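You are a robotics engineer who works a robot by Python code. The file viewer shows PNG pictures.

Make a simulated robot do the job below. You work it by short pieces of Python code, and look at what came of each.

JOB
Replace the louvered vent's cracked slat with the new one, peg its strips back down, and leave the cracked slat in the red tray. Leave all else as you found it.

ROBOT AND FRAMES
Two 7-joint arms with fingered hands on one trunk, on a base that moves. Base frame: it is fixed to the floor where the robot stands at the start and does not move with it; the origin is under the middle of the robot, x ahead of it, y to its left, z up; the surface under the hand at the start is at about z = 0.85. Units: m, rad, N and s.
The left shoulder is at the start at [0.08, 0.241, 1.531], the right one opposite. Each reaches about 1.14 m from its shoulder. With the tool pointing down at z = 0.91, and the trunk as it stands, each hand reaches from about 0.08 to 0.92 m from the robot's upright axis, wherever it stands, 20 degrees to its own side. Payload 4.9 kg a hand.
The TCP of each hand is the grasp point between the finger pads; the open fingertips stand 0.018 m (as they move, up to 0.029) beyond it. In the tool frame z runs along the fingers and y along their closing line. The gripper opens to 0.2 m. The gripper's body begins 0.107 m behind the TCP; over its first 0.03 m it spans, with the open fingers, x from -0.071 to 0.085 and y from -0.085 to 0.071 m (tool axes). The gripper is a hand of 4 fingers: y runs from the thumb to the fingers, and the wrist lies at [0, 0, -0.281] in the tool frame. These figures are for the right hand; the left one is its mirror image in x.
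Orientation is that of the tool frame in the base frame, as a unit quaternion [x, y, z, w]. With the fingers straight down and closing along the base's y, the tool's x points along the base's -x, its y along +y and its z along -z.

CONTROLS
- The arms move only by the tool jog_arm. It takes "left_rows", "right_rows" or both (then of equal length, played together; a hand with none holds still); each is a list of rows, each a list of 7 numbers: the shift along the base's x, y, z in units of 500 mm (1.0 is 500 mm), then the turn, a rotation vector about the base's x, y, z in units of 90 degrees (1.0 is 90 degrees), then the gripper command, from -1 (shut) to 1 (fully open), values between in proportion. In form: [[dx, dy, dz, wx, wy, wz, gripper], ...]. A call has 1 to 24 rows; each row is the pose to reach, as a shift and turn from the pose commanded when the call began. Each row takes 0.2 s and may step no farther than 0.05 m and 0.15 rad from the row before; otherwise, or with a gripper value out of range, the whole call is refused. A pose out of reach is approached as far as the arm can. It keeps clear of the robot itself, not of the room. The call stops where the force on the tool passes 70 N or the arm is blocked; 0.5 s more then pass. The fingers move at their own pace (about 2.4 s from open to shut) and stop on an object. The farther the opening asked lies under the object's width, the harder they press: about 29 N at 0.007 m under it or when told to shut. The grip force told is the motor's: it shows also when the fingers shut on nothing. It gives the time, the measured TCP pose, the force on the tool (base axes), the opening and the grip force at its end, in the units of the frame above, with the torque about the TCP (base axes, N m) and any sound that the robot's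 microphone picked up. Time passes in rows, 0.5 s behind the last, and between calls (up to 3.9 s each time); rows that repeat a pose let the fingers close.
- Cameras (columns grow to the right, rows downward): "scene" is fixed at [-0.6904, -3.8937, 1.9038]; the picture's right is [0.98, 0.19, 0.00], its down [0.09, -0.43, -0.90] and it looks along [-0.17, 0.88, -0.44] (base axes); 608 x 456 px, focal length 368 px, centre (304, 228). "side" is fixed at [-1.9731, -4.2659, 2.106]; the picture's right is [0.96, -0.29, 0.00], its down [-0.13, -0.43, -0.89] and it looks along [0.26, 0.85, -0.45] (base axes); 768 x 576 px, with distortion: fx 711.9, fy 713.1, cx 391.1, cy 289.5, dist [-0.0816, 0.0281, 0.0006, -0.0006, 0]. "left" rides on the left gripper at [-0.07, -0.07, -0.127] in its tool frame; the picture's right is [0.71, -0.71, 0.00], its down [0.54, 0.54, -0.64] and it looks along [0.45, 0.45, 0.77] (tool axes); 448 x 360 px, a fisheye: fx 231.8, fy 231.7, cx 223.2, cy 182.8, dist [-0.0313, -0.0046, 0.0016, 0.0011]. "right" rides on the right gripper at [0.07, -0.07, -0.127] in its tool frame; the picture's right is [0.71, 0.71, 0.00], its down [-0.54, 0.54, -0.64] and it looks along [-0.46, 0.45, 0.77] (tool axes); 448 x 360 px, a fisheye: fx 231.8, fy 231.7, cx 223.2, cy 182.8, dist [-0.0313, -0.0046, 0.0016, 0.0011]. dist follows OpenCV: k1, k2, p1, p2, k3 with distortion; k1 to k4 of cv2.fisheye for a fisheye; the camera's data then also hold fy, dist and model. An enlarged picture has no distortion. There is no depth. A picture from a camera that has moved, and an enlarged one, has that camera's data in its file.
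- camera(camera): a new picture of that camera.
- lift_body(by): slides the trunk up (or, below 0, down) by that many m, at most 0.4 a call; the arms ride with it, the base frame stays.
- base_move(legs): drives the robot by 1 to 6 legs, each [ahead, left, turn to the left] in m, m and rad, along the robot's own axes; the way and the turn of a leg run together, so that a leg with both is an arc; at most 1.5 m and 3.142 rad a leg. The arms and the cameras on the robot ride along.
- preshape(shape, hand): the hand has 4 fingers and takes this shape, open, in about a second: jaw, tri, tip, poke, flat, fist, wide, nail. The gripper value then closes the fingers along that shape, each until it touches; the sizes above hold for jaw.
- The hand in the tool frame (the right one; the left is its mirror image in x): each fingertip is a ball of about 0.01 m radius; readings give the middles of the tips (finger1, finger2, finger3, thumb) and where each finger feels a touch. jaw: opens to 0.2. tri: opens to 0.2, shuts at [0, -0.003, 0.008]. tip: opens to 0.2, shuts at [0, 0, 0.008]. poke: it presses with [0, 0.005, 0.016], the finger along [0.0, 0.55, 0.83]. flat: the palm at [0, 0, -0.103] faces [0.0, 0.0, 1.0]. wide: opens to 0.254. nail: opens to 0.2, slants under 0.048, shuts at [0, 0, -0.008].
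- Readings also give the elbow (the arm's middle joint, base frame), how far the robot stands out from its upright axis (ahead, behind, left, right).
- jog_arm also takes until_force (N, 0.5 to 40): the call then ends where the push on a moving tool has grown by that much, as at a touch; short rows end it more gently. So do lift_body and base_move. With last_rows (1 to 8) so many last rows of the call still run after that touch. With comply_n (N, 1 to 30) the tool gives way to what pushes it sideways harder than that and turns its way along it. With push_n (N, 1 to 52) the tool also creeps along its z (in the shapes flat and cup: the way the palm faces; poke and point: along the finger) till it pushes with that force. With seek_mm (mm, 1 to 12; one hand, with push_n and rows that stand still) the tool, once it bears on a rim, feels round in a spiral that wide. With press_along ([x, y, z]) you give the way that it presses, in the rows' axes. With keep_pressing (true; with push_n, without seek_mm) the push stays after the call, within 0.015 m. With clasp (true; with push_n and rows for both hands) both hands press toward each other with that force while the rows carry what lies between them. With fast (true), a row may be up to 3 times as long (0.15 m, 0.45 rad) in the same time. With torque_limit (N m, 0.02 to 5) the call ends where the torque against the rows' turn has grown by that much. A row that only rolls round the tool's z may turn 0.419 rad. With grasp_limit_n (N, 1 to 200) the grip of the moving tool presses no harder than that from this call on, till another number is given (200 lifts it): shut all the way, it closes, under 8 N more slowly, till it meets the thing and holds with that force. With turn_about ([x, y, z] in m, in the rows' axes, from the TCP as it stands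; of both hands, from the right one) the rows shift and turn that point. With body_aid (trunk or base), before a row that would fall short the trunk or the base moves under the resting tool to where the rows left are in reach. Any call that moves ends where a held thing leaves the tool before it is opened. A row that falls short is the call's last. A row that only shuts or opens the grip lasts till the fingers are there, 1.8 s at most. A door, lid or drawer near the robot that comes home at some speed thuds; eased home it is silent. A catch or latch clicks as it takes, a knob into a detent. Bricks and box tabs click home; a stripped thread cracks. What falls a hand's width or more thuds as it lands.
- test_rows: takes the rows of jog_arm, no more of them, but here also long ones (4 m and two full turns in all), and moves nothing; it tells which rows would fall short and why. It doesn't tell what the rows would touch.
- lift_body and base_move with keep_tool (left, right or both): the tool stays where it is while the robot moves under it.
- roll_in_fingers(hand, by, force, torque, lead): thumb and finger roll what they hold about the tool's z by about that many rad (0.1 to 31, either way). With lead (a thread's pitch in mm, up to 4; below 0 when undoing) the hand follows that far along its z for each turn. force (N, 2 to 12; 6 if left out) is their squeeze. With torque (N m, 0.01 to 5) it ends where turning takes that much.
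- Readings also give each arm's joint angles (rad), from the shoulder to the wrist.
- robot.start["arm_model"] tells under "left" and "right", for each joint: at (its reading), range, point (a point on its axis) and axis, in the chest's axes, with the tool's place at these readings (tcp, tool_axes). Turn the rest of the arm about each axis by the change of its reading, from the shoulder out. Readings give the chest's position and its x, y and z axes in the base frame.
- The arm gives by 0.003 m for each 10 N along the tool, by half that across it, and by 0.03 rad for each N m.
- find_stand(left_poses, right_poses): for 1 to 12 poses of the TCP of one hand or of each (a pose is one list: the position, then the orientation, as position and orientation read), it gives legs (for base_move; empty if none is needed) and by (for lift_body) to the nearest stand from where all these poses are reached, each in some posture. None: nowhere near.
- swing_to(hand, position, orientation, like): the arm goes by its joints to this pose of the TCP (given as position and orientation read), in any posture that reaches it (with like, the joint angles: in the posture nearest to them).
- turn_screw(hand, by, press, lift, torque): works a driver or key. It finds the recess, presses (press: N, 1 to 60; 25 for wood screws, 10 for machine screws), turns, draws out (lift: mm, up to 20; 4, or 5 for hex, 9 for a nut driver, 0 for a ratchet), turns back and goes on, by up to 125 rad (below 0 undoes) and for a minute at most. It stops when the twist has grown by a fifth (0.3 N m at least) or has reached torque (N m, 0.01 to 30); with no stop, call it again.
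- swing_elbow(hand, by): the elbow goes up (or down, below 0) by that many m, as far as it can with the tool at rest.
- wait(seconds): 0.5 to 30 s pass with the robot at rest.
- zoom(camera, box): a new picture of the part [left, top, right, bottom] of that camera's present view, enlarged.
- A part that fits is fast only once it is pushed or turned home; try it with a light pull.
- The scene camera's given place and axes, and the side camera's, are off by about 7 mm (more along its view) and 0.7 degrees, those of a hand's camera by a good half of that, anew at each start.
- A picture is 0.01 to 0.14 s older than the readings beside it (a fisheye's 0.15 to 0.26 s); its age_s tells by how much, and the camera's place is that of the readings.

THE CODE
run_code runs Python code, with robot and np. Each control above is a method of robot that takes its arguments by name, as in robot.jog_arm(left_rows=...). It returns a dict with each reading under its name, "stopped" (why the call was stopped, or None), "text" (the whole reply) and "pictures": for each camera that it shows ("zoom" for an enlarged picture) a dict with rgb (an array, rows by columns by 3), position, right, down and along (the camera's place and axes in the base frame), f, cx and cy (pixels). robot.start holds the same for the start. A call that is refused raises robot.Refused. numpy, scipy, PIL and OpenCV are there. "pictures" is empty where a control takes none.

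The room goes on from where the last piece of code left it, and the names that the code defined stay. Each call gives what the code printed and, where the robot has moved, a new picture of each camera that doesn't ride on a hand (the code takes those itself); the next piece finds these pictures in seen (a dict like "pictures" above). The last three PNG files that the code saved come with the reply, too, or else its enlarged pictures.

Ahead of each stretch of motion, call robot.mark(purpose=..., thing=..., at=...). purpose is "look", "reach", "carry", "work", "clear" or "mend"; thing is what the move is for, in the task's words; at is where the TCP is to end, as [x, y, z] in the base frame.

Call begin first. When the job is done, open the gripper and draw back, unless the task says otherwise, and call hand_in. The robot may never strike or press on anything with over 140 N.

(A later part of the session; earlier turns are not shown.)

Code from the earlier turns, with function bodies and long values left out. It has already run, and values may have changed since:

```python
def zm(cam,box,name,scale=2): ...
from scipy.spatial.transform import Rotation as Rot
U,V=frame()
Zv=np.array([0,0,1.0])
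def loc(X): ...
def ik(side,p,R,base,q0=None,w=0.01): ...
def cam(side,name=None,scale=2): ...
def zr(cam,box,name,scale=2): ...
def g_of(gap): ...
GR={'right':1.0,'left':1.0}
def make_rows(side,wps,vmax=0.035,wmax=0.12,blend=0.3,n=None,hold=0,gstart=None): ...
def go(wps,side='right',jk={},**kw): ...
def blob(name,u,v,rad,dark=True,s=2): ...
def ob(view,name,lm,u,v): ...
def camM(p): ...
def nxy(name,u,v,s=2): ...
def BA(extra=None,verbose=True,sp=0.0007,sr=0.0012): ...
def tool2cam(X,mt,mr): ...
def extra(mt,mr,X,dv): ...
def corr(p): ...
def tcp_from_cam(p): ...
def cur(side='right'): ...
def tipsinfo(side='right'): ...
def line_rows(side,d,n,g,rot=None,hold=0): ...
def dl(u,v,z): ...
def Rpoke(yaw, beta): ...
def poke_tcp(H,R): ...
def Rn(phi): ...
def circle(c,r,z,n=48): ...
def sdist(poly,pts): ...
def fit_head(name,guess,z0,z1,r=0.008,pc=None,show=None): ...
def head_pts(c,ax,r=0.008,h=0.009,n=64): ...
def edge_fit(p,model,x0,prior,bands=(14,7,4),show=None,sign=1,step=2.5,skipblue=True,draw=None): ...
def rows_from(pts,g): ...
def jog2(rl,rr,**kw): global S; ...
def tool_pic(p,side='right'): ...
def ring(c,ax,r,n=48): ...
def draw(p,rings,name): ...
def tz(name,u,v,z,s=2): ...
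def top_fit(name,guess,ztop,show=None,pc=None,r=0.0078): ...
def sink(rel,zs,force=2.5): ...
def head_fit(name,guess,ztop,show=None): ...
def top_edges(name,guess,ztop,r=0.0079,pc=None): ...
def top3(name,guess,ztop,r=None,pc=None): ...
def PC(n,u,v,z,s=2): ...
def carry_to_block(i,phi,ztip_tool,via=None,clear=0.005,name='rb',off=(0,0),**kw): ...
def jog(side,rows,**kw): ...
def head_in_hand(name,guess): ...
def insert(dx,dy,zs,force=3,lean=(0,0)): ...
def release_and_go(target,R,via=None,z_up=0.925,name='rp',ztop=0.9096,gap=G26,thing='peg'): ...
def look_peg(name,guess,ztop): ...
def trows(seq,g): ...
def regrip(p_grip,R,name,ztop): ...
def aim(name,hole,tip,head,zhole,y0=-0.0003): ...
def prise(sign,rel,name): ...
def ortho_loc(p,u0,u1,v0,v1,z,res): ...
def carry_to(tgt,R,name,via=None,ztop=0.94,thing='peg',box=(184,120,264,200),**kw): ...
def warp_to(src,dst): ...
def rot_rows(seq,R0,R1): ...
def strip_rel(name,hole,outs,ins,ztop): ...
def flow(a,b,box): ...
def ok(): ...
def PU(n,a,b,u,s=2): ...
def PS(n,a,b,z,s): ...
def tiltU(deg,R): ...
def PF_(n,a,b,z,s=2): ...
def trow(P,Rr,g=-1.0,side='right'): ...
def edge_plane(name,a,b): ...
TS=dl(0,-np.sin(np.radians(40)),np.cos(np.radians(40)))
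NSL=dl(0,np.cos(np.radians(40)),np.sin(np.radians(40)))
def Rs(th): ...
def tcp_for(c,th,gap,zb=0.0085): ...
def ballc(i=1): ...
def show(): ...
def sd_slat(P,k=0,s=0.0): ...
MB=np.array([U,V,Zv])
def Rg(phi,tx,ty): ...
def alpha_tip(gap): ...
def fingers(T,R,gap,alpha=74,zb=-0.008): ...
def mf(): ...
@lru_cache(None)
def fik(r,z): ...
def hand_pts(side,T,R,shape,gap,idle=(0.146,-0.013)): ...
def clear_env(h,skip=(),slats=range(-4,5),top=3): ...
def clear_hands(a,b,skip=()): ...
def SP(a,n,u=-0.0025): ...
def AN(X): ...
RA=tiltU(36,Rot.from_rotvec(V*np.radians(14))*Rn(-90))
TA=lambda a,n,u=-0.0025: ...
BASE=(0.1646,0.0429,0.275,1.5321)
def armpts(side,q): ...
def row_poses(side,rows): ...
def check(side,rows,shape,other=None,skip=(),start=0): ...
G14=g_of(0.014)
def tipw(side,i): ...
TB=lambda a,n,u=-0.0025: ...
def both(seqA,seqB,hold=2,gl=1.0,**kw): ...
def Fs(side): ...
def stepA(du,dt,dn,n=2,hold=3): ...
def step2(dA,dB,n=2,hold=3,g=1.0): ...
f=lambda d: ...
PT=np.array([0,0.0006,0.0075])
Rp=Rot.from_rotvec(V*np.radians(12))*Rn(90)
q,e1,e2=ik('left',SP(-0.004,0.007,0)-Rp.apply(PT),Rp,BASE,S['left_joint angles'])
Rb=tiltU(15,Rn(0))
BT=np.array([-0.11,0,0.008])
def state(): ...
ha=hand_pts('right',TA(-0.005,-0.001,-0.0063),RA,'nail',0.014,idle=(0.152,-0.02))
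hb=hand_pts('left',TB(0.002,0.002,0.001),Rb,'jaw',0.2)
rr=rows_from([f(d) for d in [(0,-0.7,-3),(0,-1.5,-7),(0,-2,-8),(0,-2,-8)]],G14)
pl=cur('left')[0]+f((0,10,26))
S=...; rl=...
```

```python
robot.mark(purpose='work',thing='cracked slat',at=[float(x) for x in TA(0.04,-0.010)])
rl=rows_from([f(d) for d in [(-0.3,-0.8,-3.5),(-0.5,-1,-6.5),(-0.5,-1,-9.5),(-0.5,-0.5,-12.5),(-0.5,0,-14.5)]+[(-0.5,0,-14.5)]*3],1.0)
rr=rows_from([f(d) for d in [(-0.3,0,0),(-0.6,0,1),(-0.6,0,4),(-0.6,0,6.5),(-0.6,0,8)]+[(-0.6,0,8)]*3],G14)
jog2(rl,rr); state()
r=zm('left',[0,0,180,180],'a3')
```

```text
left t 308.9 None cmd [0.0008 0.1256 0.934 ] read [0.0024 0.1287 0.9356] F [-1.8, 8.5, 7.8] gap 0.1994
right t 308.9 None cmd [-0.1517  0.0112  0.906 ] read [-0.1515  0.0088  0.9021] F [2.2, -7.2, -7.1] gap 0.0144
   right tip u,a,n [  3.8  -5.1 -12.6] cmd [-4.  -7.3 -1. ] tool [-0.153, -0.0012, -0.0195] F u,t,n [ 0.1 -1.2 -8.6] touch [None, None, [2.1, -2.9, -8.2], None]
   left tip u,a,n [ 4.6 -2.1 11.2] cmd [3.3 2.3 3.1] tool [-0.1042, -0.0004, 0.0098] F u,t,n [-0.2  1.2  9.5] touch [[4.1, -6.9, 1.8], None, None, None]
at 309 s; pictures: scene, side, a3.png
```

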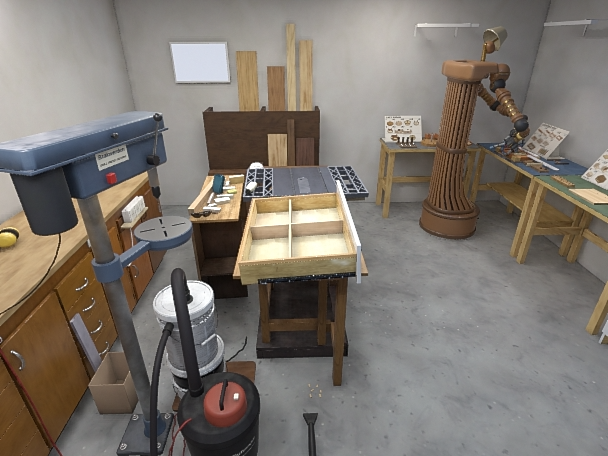

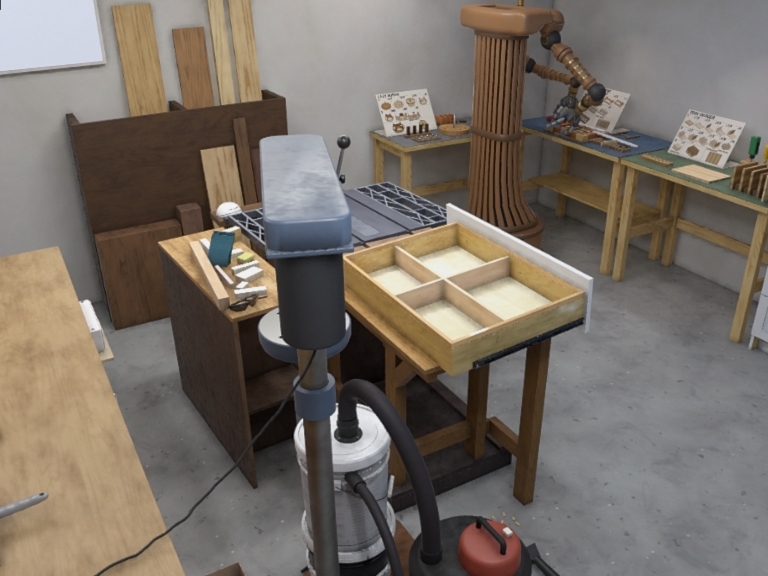

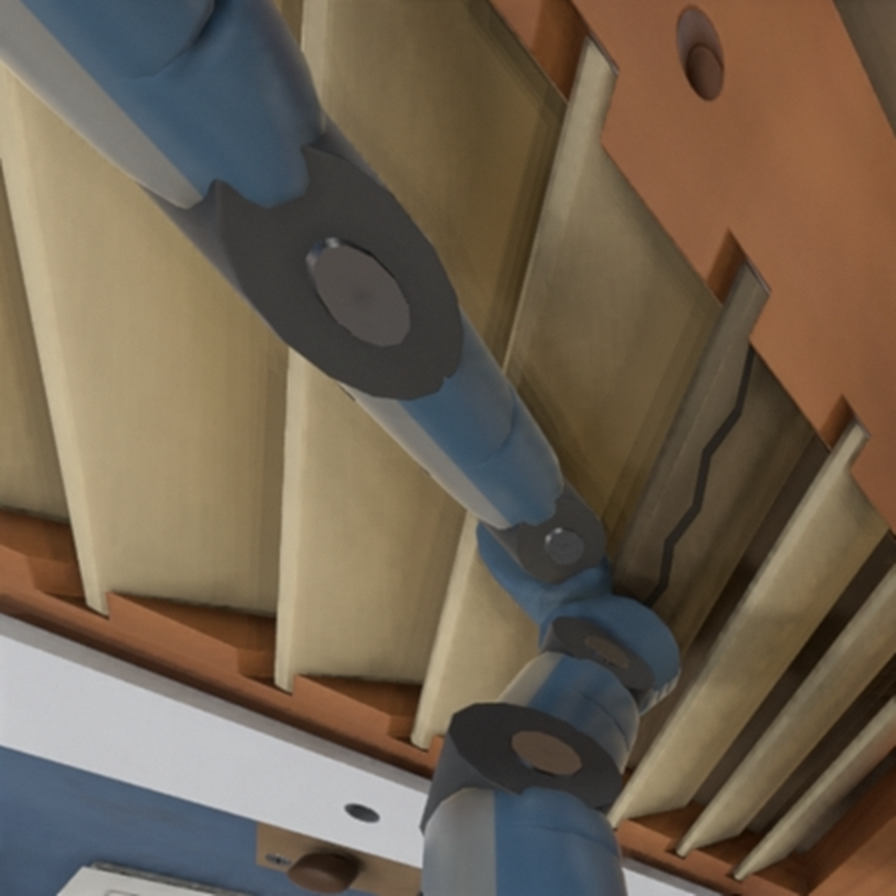

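```python
step2((-0.3,7,0.3),(0,7,0),n=5,hold=3)
r=zm('left',[0,0,180,180],'a3'); r=zm('side',[566,114,598,138],'a2',1.5)
```

```text
left t 311.0 None cmd [0.0008 0.1211 0.9393] read [0.0007 0.1252 0.9422] F [-5.1, 14.1, 9.5] gap 0.1994
right t 311.0 None cmd [-0.152   0.0069  0.9115] read [-0.152   0.004   0.9083] F [1.1, -8.8, -7.3] gap 0.0144
   right tip u,a,n [  3.4   4.5 -13.4] cmd [-4.3 -0.3 -0.7] tool [-0.1528, -0.0002, -0.0207] F u,t,n [ -0.1  -0.8 -11.5] touch [None, None, [1.3, 5.7, -8.7], None]
   left tip u,a,n [3.1 6.4 9.6] cmd [3.3 9.3 3.1] tool [-0.1076, 0.0003, 0.0093] F u,t,n [-1.8 -2.5 16.3] touch [[4.1, 2.7, -0.5], None, None, None]
at 311 s; pictures: scene, side, a3.png, a2.png
```

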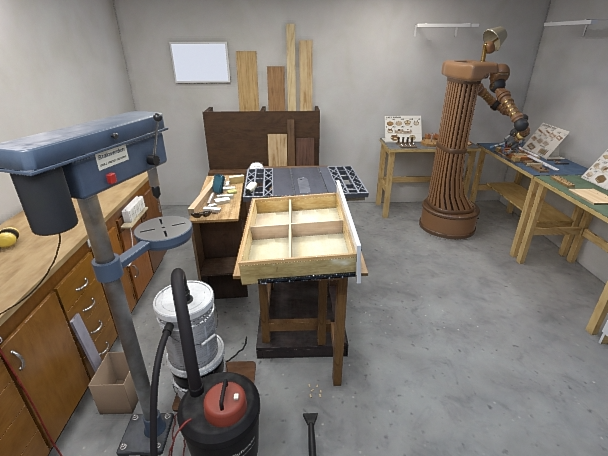

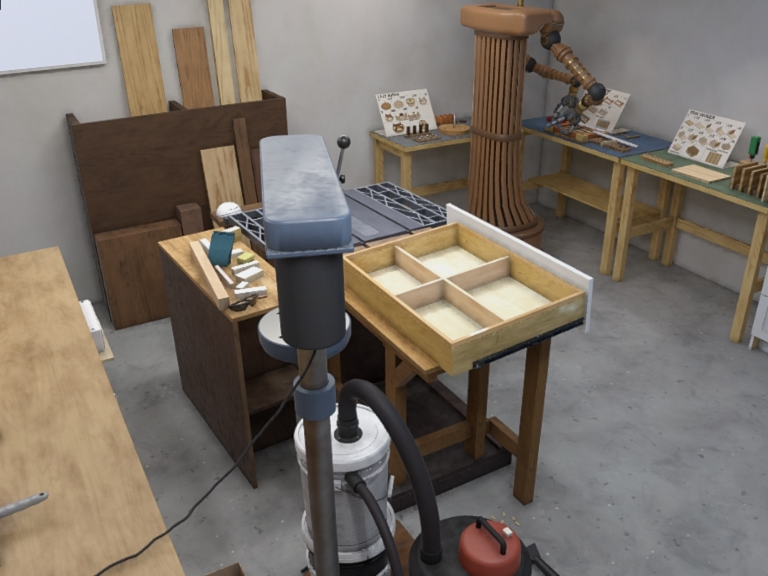

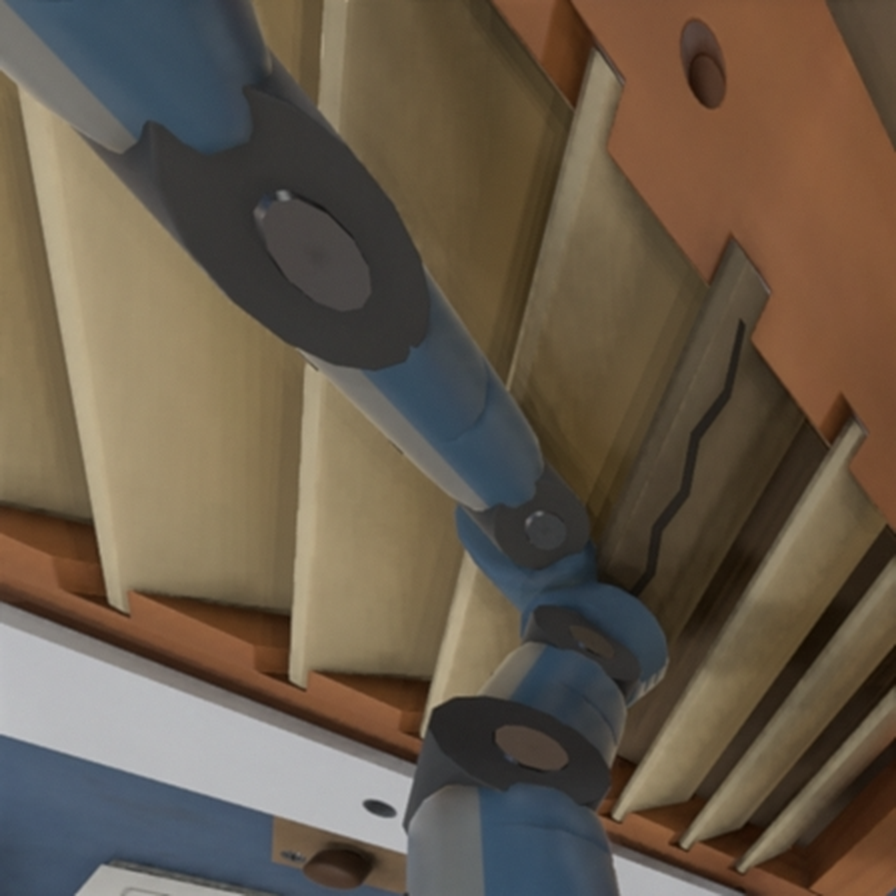

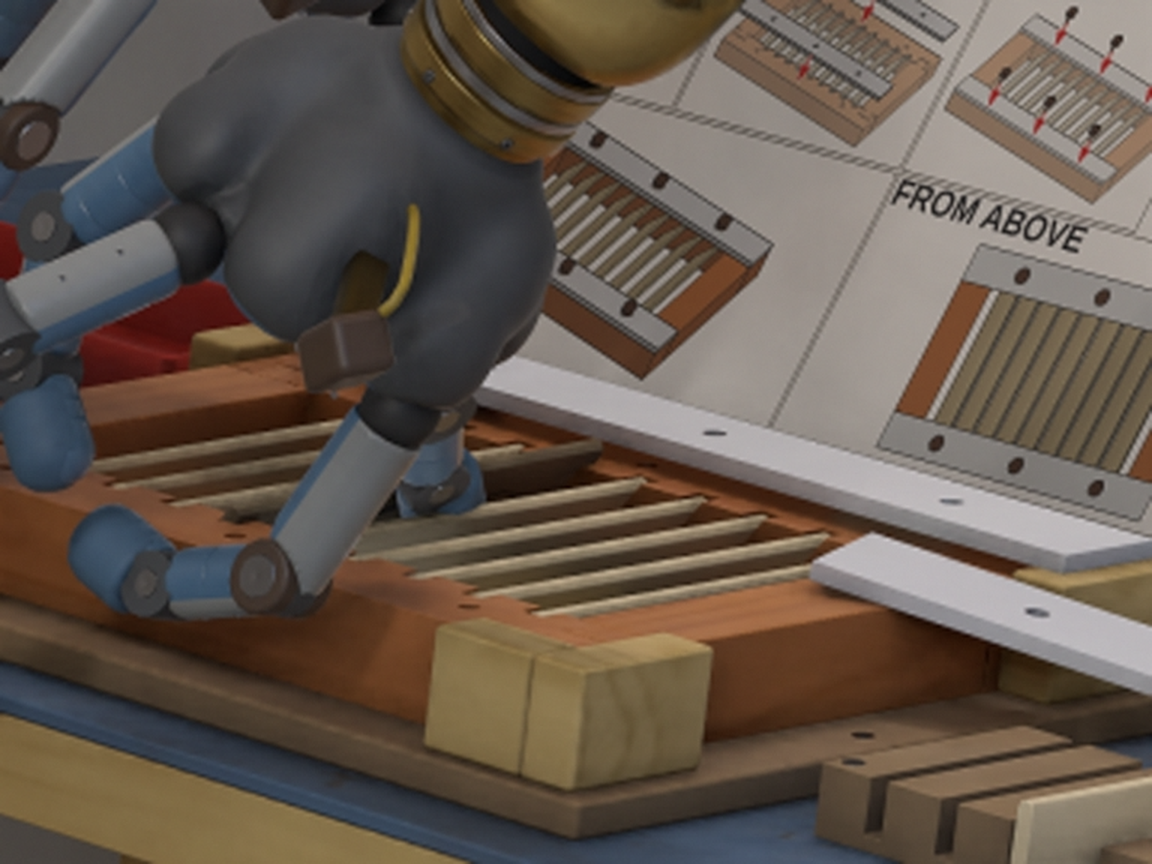

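```python
pr,pl=cur('right')[0],cur('left')[0]
rl=rows_from([f(d) for d in [(0,0.5,1.8),(0,2,2.5),(0,3.7,2.5),(0,5.4,2.5),(0,7,2.5)]+[(0,7,2.5)]*3],1.0)
rr=rows_from([f(d) for d in [(0,0.5,0),(0,2,0),(0,3.7,0),(0,5.4,0),(0,7,0)]+[(0,7,0)]*3],G14)
jog2(rl,rr); state()
r=zm('left',[0,0,180,180],'a3'); r=zm('side',[566,114,598,138],'a2',1.5)
```

```text
left t 313.2 None cmd [0.0008 0.1185 0.9463] read [0.0007 0.1246 0.9495] F [-4.3, 14.8, 6.8] gap 0.1993
right t 313.2 None cmd [-0.152   0.0024  0.9169] read [-0.1507 -0.0012  0.9137] F [3.0, -10.0, -5.6] gap 0.0144
   right tip u,a,n [  4.8  13.2 -13.7] cmd [-4.3  6.7 -0.7] tool [-0.1528, -0.0002, -0.0207] F u,t,n [ -0.3   1.8 -11.6] touch [None, None, [2.5, 15.0, -9.6], None]
   left tip u,a,n [ 3.1 14.3 11.2] cmd [ 3.3 16.3  5.6] tool [-0.1109, 0.0001, 0.008] F u,t,n [-0.9 -4.2 17.4] touch [[3.9, 12.2, 1.4], None, None, None]
at 313 s; pictures: scene, side, a3.png, a2.png
```

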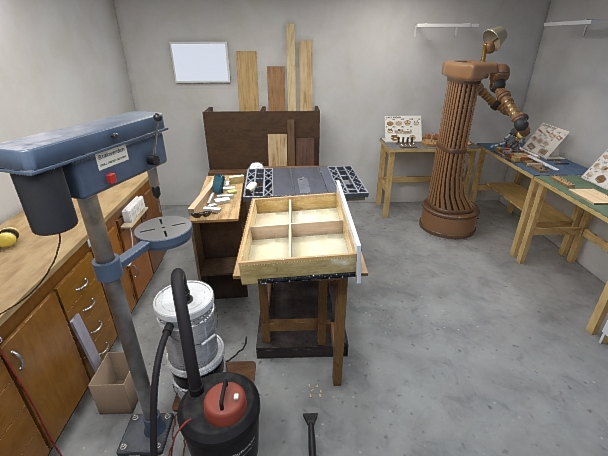

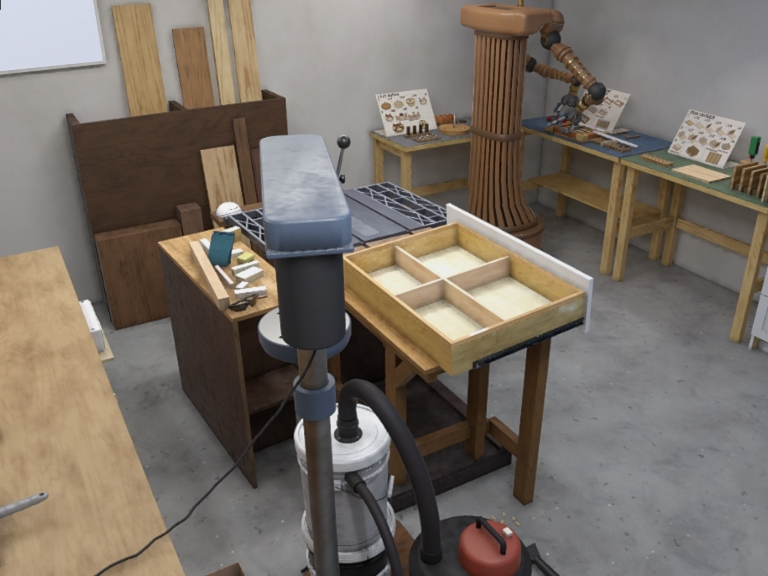

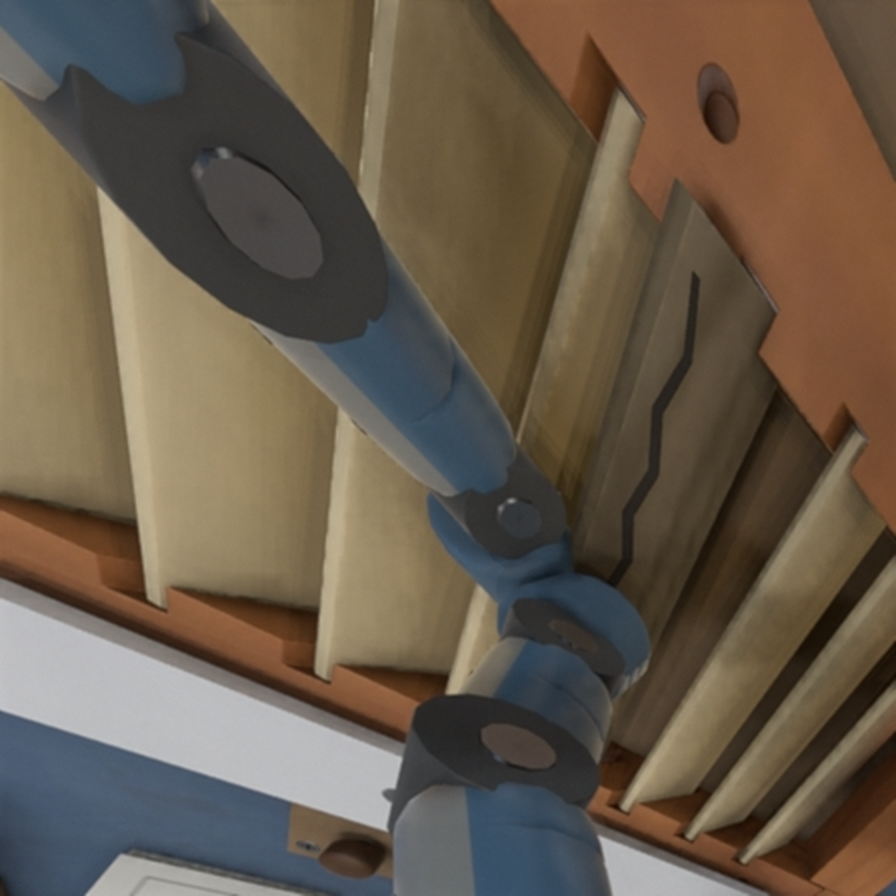

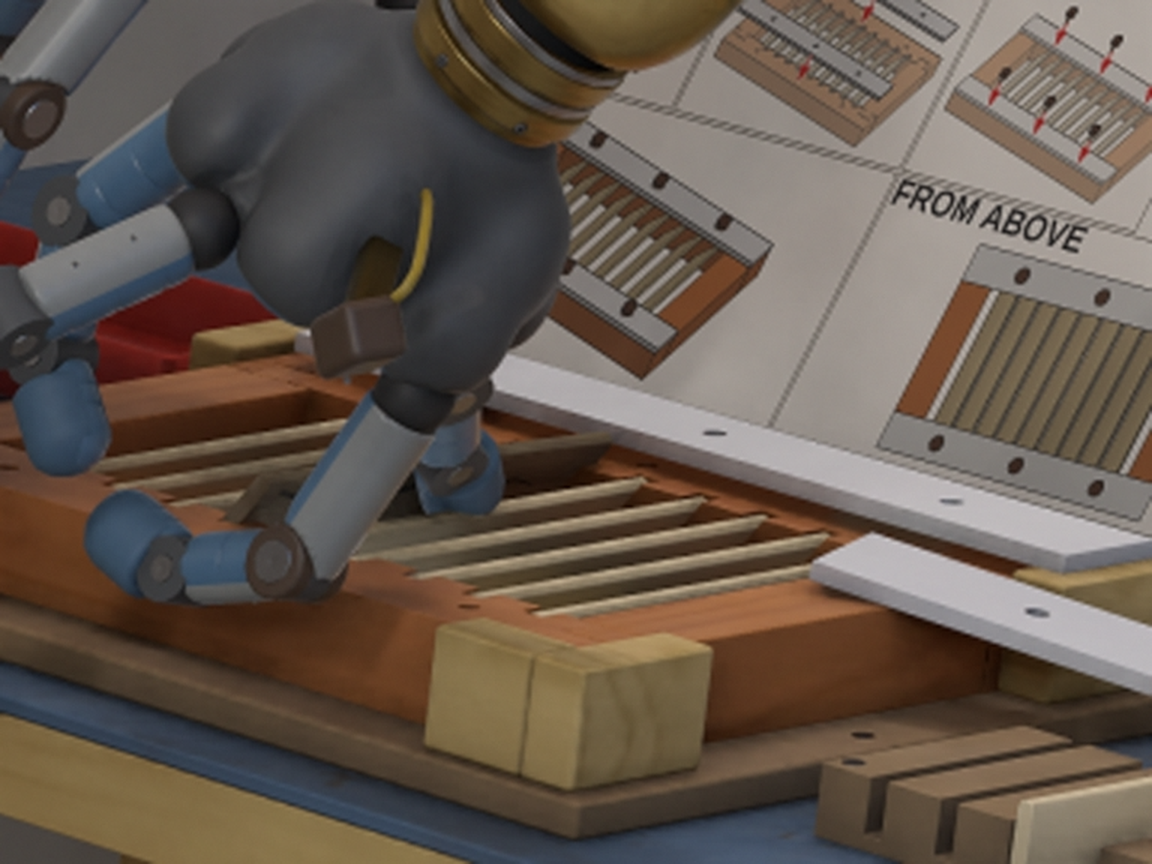

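```python
rl=rows_from([f(d) for d in [(0,0,2.5),(0,1,4),(0,2.7,4.5),(0,4.4,4.5),(0,6.2,4.5)]+[(0,6.2,4.5)]*3],1.0)
rr=rows_from([f(d) for d in [(0,1,0),(0,2.8,-1),(0,4.6,-2),(0,6.3,-2.5),(0,8,-2.5)]+[(0,8,-2.5)]*3],G14)
jog2(rl,rr); state()
r=zm('left',[0,0,180,180],'a3'); r=zm('side',[566,114,598,138],'a2',1.5)
```

```text
left t 315.3 None cmd [0.0008 0.1179 0.954 ] read [0.001  0.1203 0.9554] F [-1.4, 9.0, 6.0] gap 0.1997
right t 315.3 None cmd [-0.152  -0.0046  0.9214] read [-0.1508 -0.0072  0.9195] F [2.0, -8.3, -4.8] gap 0.0144
   right tip u,a,n [  4.6  21.4 -12.1] cmd [-4.3 14.7 -3.2] tool [-0.1525, 0.0005, -0.0203] F u,t,n [-0.2  1.9 -9.3] touch [None, None, [1.6, 21.9, -5.8], None]
   left tip u,a,n [ 4.  23.7  9.9] cmd [ 3.3 22.5 10.1] tool [-0.1133, 0.0005, 0.0075] F u,t,n [-0.  -2.3 10.6] touch [[2.0, 20.8, 0.2], None, None, None]
at 315 s; pictures: scene, side, a3.png, a2.png
```

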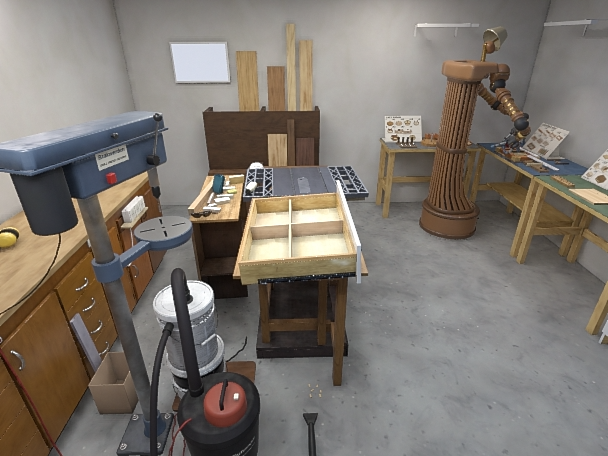

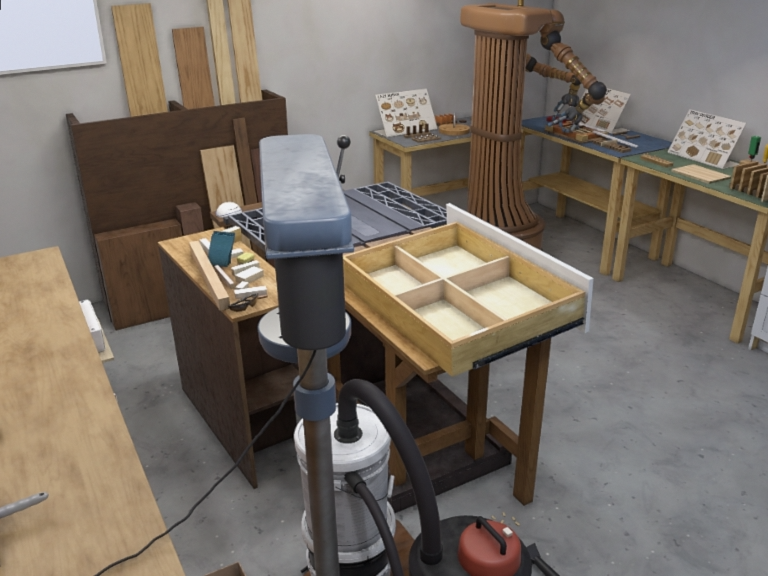

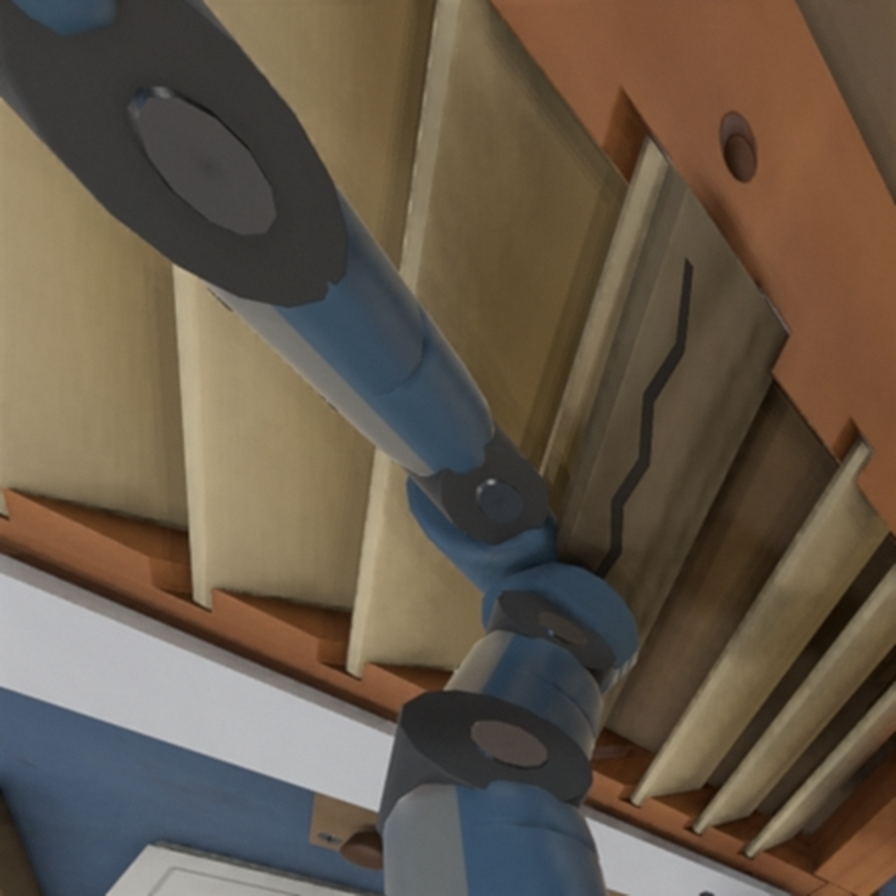

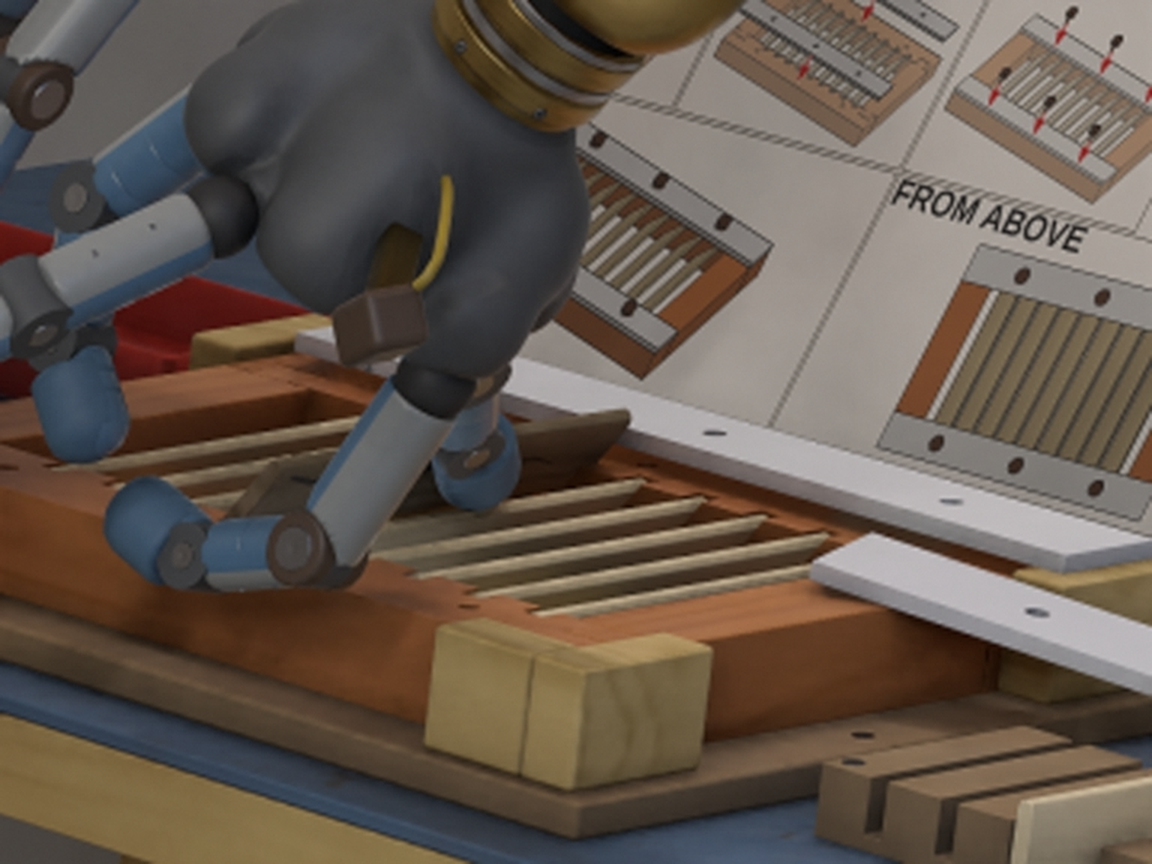

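```python
rl=rows_from([f(d) for d in [(0,1,0.3),(0,2.7,0.5),(0,4.6,0.6),(0,6.5,0.6),(0,8.5,0.6)]+[(0,8.5,0.6)]*3],1.0)
rr=rows_from([f(d) for d in [(0,1.8,-0.5),(0,3.8,-1),(0,6,-1.5),(0,8,-1.8),(0,10,-1.8)]+[(0,10,-1.8)]*3],G14)
jog2(rl,rr); state()
r=zm('left',[0,0,180,180],'a3'); r=zm('side',[566,114,598,138],'a2',1.5)
```

```text
left t 317.4 None cmd [0.0008 0.1129 0.9609] read [0.0011 0.115  0.9618] F [-1.3, 5.9, 4.7] gap 0.1997
right t 317.4 None cmd [-0.152  -0.0124  0.9279] read [-0.1502 -0.0138  0.9256] F [1.1, -4.4, -4.7] gap 0.0144
   right tip u,a,n [  5.1  29.2 -11.3] cmd [-4.3 24.7 -5. ] tool [-0.1525, 0.0005, -0.0203] F u,t,n [ 0.2  0.6 -7.2] touch [None, None, [3.8, 29.5, -4.1], None]
   left tip u,a,n [ 3.7 29.9 13.4] cmd [ 3.3 31.  10.7] tool [-0.1093, -0.0002, 0.0083] F u,t,n [-0.  -0.2  8. ] touch [[7.9, 27.1, 1.7], None, None, None]
at 317 s; pictures: scene, side, a3.png, a2.png
```

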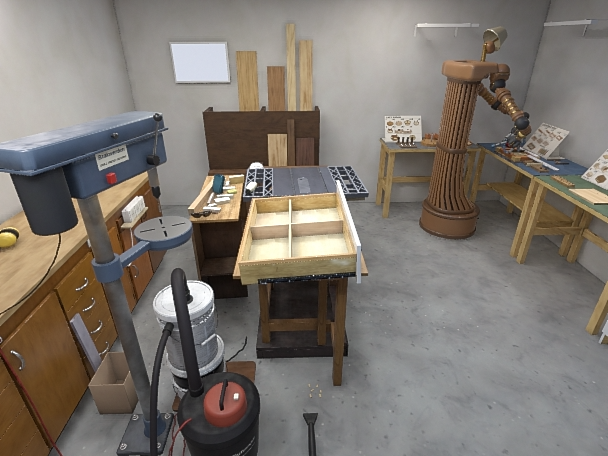

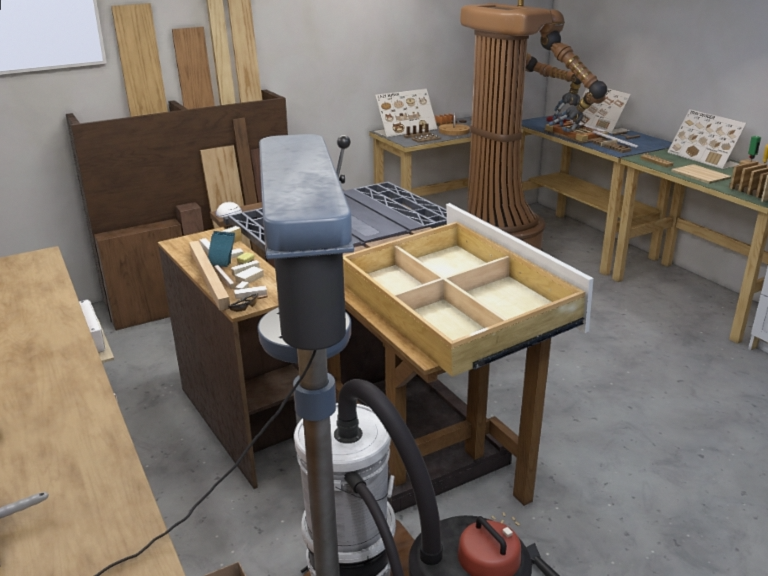

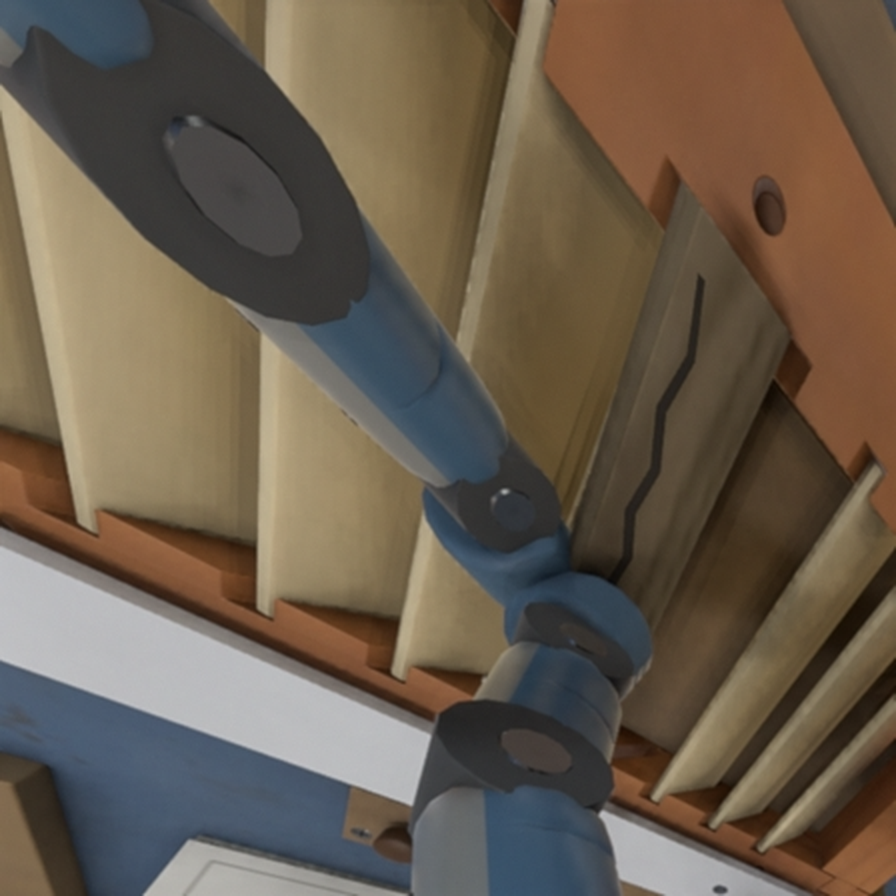

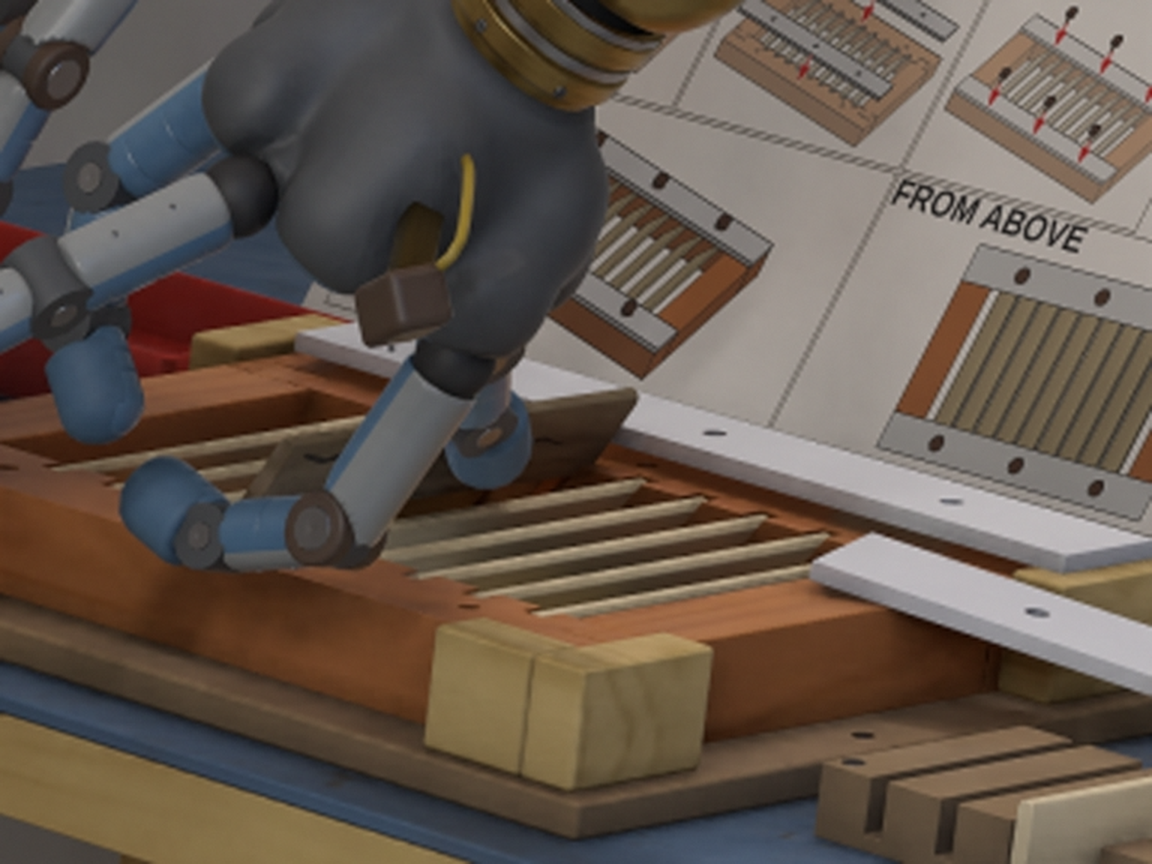

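```python
base=[TS*0.003,TS*0.007,TS*0.011,TS*0.0145,TS*0.0145-V*0.004,TS*0.0145-V*0.0065-Zv*0.002,TS*0.0145-V*0.007-Zv*0.0048]
lead=[1,2,3,3,3,3.3,3.6]
robot.mark(purpose='carry',thing='cracked slat',at=[float(x) for x in cur('right')[0]+base[-1]])
rr=rows_from(base+[base[-1]]*2,G14)
bl=[b+TS*l*1e-3 for b,l in zip(base,lead)]
rl=rows_from(bl+[bl[-1]]*2,1.0)
jog2(rl,rr); state()
r=zm('left',[0,0,180,180],'a3'); r=zm('side',[566,114,598,138],'a2',1.5)
```

```text
left t 319.7 None cmd [0.0008 0.0943 0.9699] read [0.0014 0.0966 0.9706] F [-2.0, 5.3, 2.6] gap 0.1997
right t 319.7 None cmd [-0.152  -0.0287  0.9342] read [-0.1519 -0.0306  0.9334] F [0.9, -4.9, -2.2] gap 0.0144
   right tip u,a,n [  3.8  46.4 -18.1] cmd [ -4.3  40.  -13.4] tool [-0.1529, 0.0005, -0.0196] F u,t,n [-0.1  1.5 -5.6] touch [None, None, [2.5, 46.8, -11.9], None]
   left tip u,a,n [ 3.8 48.6  3.8] cmd [ 3.3 50.   2.3] tool [-0.1105, -0.0002, 0.008] F u,t,n [ 0.2 -1.5  6. ] touch [[4.5, 45.2, -7.9], None, None, None]
at 320 s; pictures: scene, side, a3.png, a2.png
```

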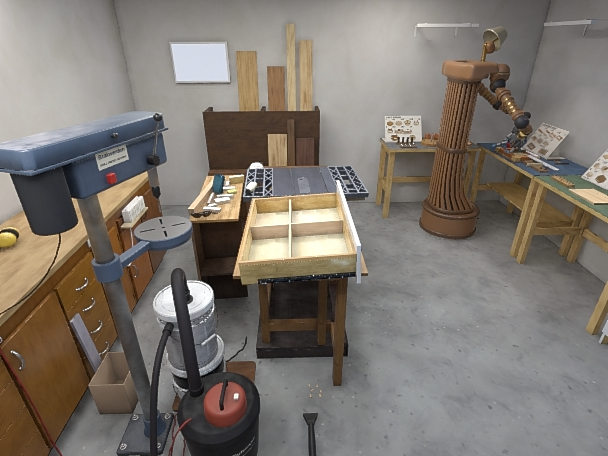

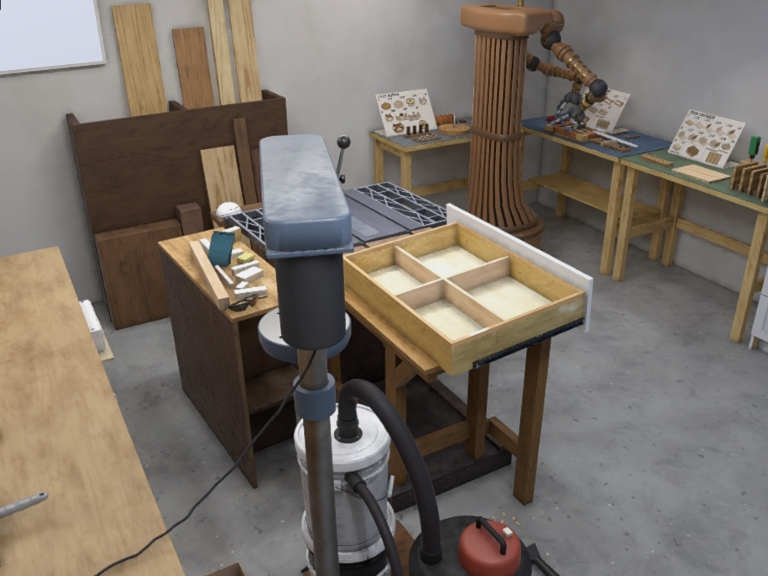

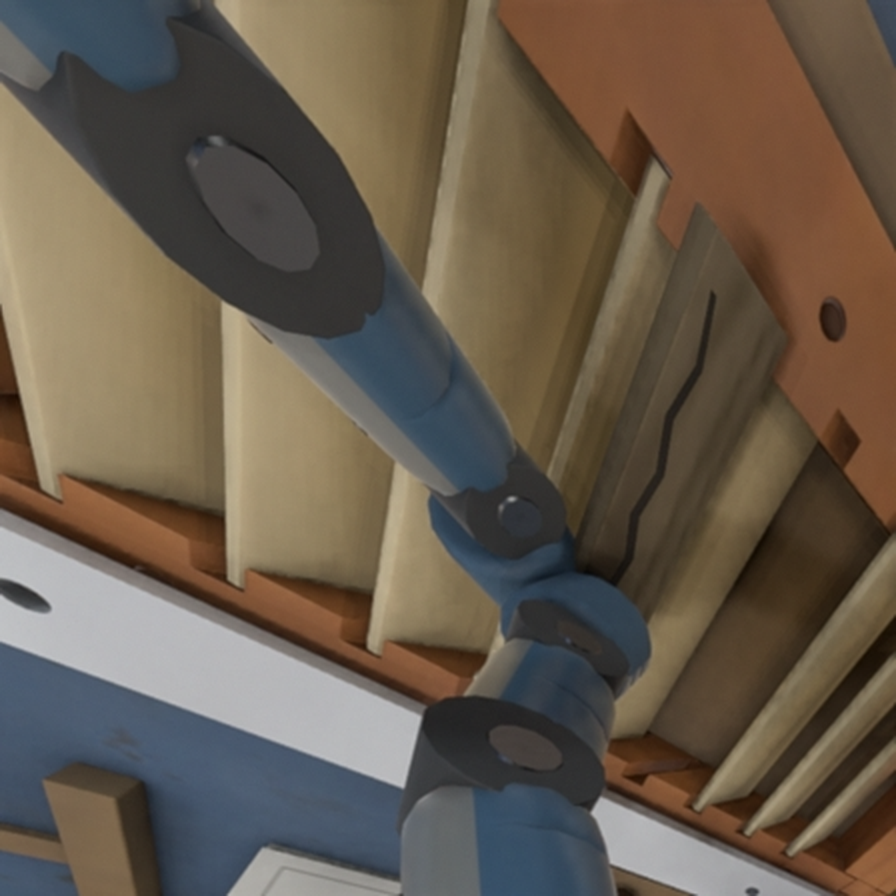

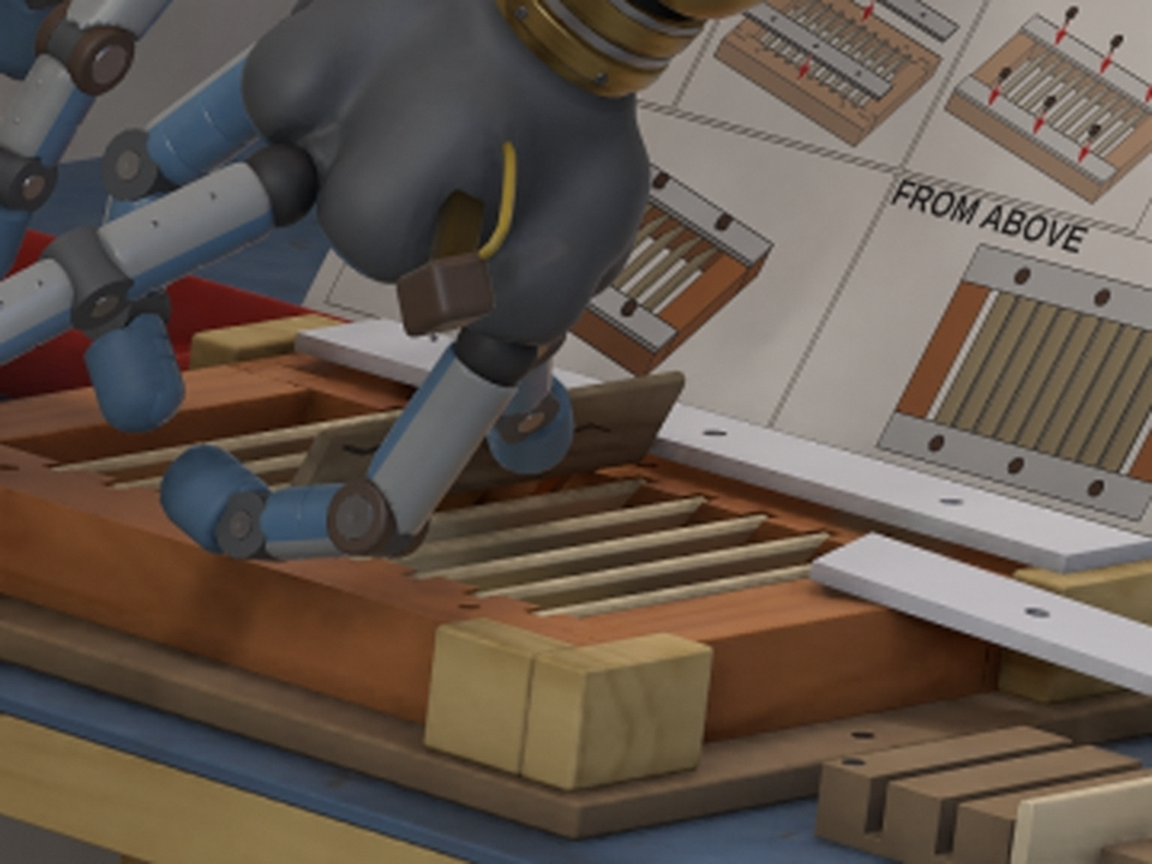

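```python
da=[Zv*-0.0015,Zv*-0.0025+NSL*-0.002,Zv*-0.0025+NSL*-0.0048]
b0=da[-1]
da+=[b0+dl(0,-0.003,-0.002),b0+dl(0,-0.007,-0.0045),b0+dl(0,-0.012,-0.007),b0+dl(0,-0.017,-0.0085),b0+dl(0,-0.022,-0.009),b0+dl(0,-0.027,-0.009),b0+dl(0,-0.033,-0.008),b0+dl(0,-0.038,-0.003),b0+dl(0,-0.04,0.004)]
db=[Zv*-0.0015,Zv*-0.0025+NSL*0.0012,Zv*-0.002+NSL*0.0035,NSL*0.008,NSL*0.016+Zv*0.003,NSL*0.024+Zv*0.008,NSL*0.03+Zv*0.014]
rr=rows_from(da,G14); rl=rows_from(db,1.0)
check('right',rr,'nail',skip=('x-2',)); check('left',rl,'jaw')
print('A end',loc(cur('right')[0]+da[8]+RA.apply([-0.1529,0,-0.0196])))
jog2(rl,rr+[rr[-1]]); state()
r=zm('left',[0,0,200,200],'a3'); r=zm('side',[566,114,598,138],'a2',1.5); r=zm('right',[70,170,210,310],'a1')
```

```text
least clearance [(10.7, 7, 'th0', 'cbNR'), (10.7, 8, 'th0', 'cbNR'), (11.0, 6, 'th0', 'cbNR'), (11.4, 9, 'th0', 'cbNR')]
  least clearance [(28.1, 1, 'x-2', 'slat-1'), (28.4, 0, 'x-2', 'slat-1'), (30.0, 2, 'x-2', 'slat-1'), (34.9, 3, 'x-2', 'slat-1')]
A end [ 0.0011 -0.0489  0.9051]
left t 324.0 None cmd [0.0008 0.1173 1.0032] read [0.0005 0.1169 1.0028] F [0.3, -0.8, 0.4] gap 0.1997
right t 324.0 None cmd [-0.152  -0.0724  0.9326] read [-0.1523 -0.0723  0.9315] F [-0.2, -0.4, -0.2] gap 0.0144
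   right tip u,a,n [ -7.2  64.1 -48.6] cmd [ -4.3  66.9 -47.9] tool [-0.1442, -0.0005, -0.0105] F u,t,n [-0.3  0.1 -0.4] touch [None, None, None, None]
   left tip u,a,n [ 2.8 60.  40.8] cmd [ 3.3 60.7 41.3] tool [-0.1097, -0.0002, 0.008] F u,t,n [ 0.1  0.9 -0.4] touch [None, None, None, None]
at 324 s; pictures: scene, side, a3.png, a2.png, a1.png
```

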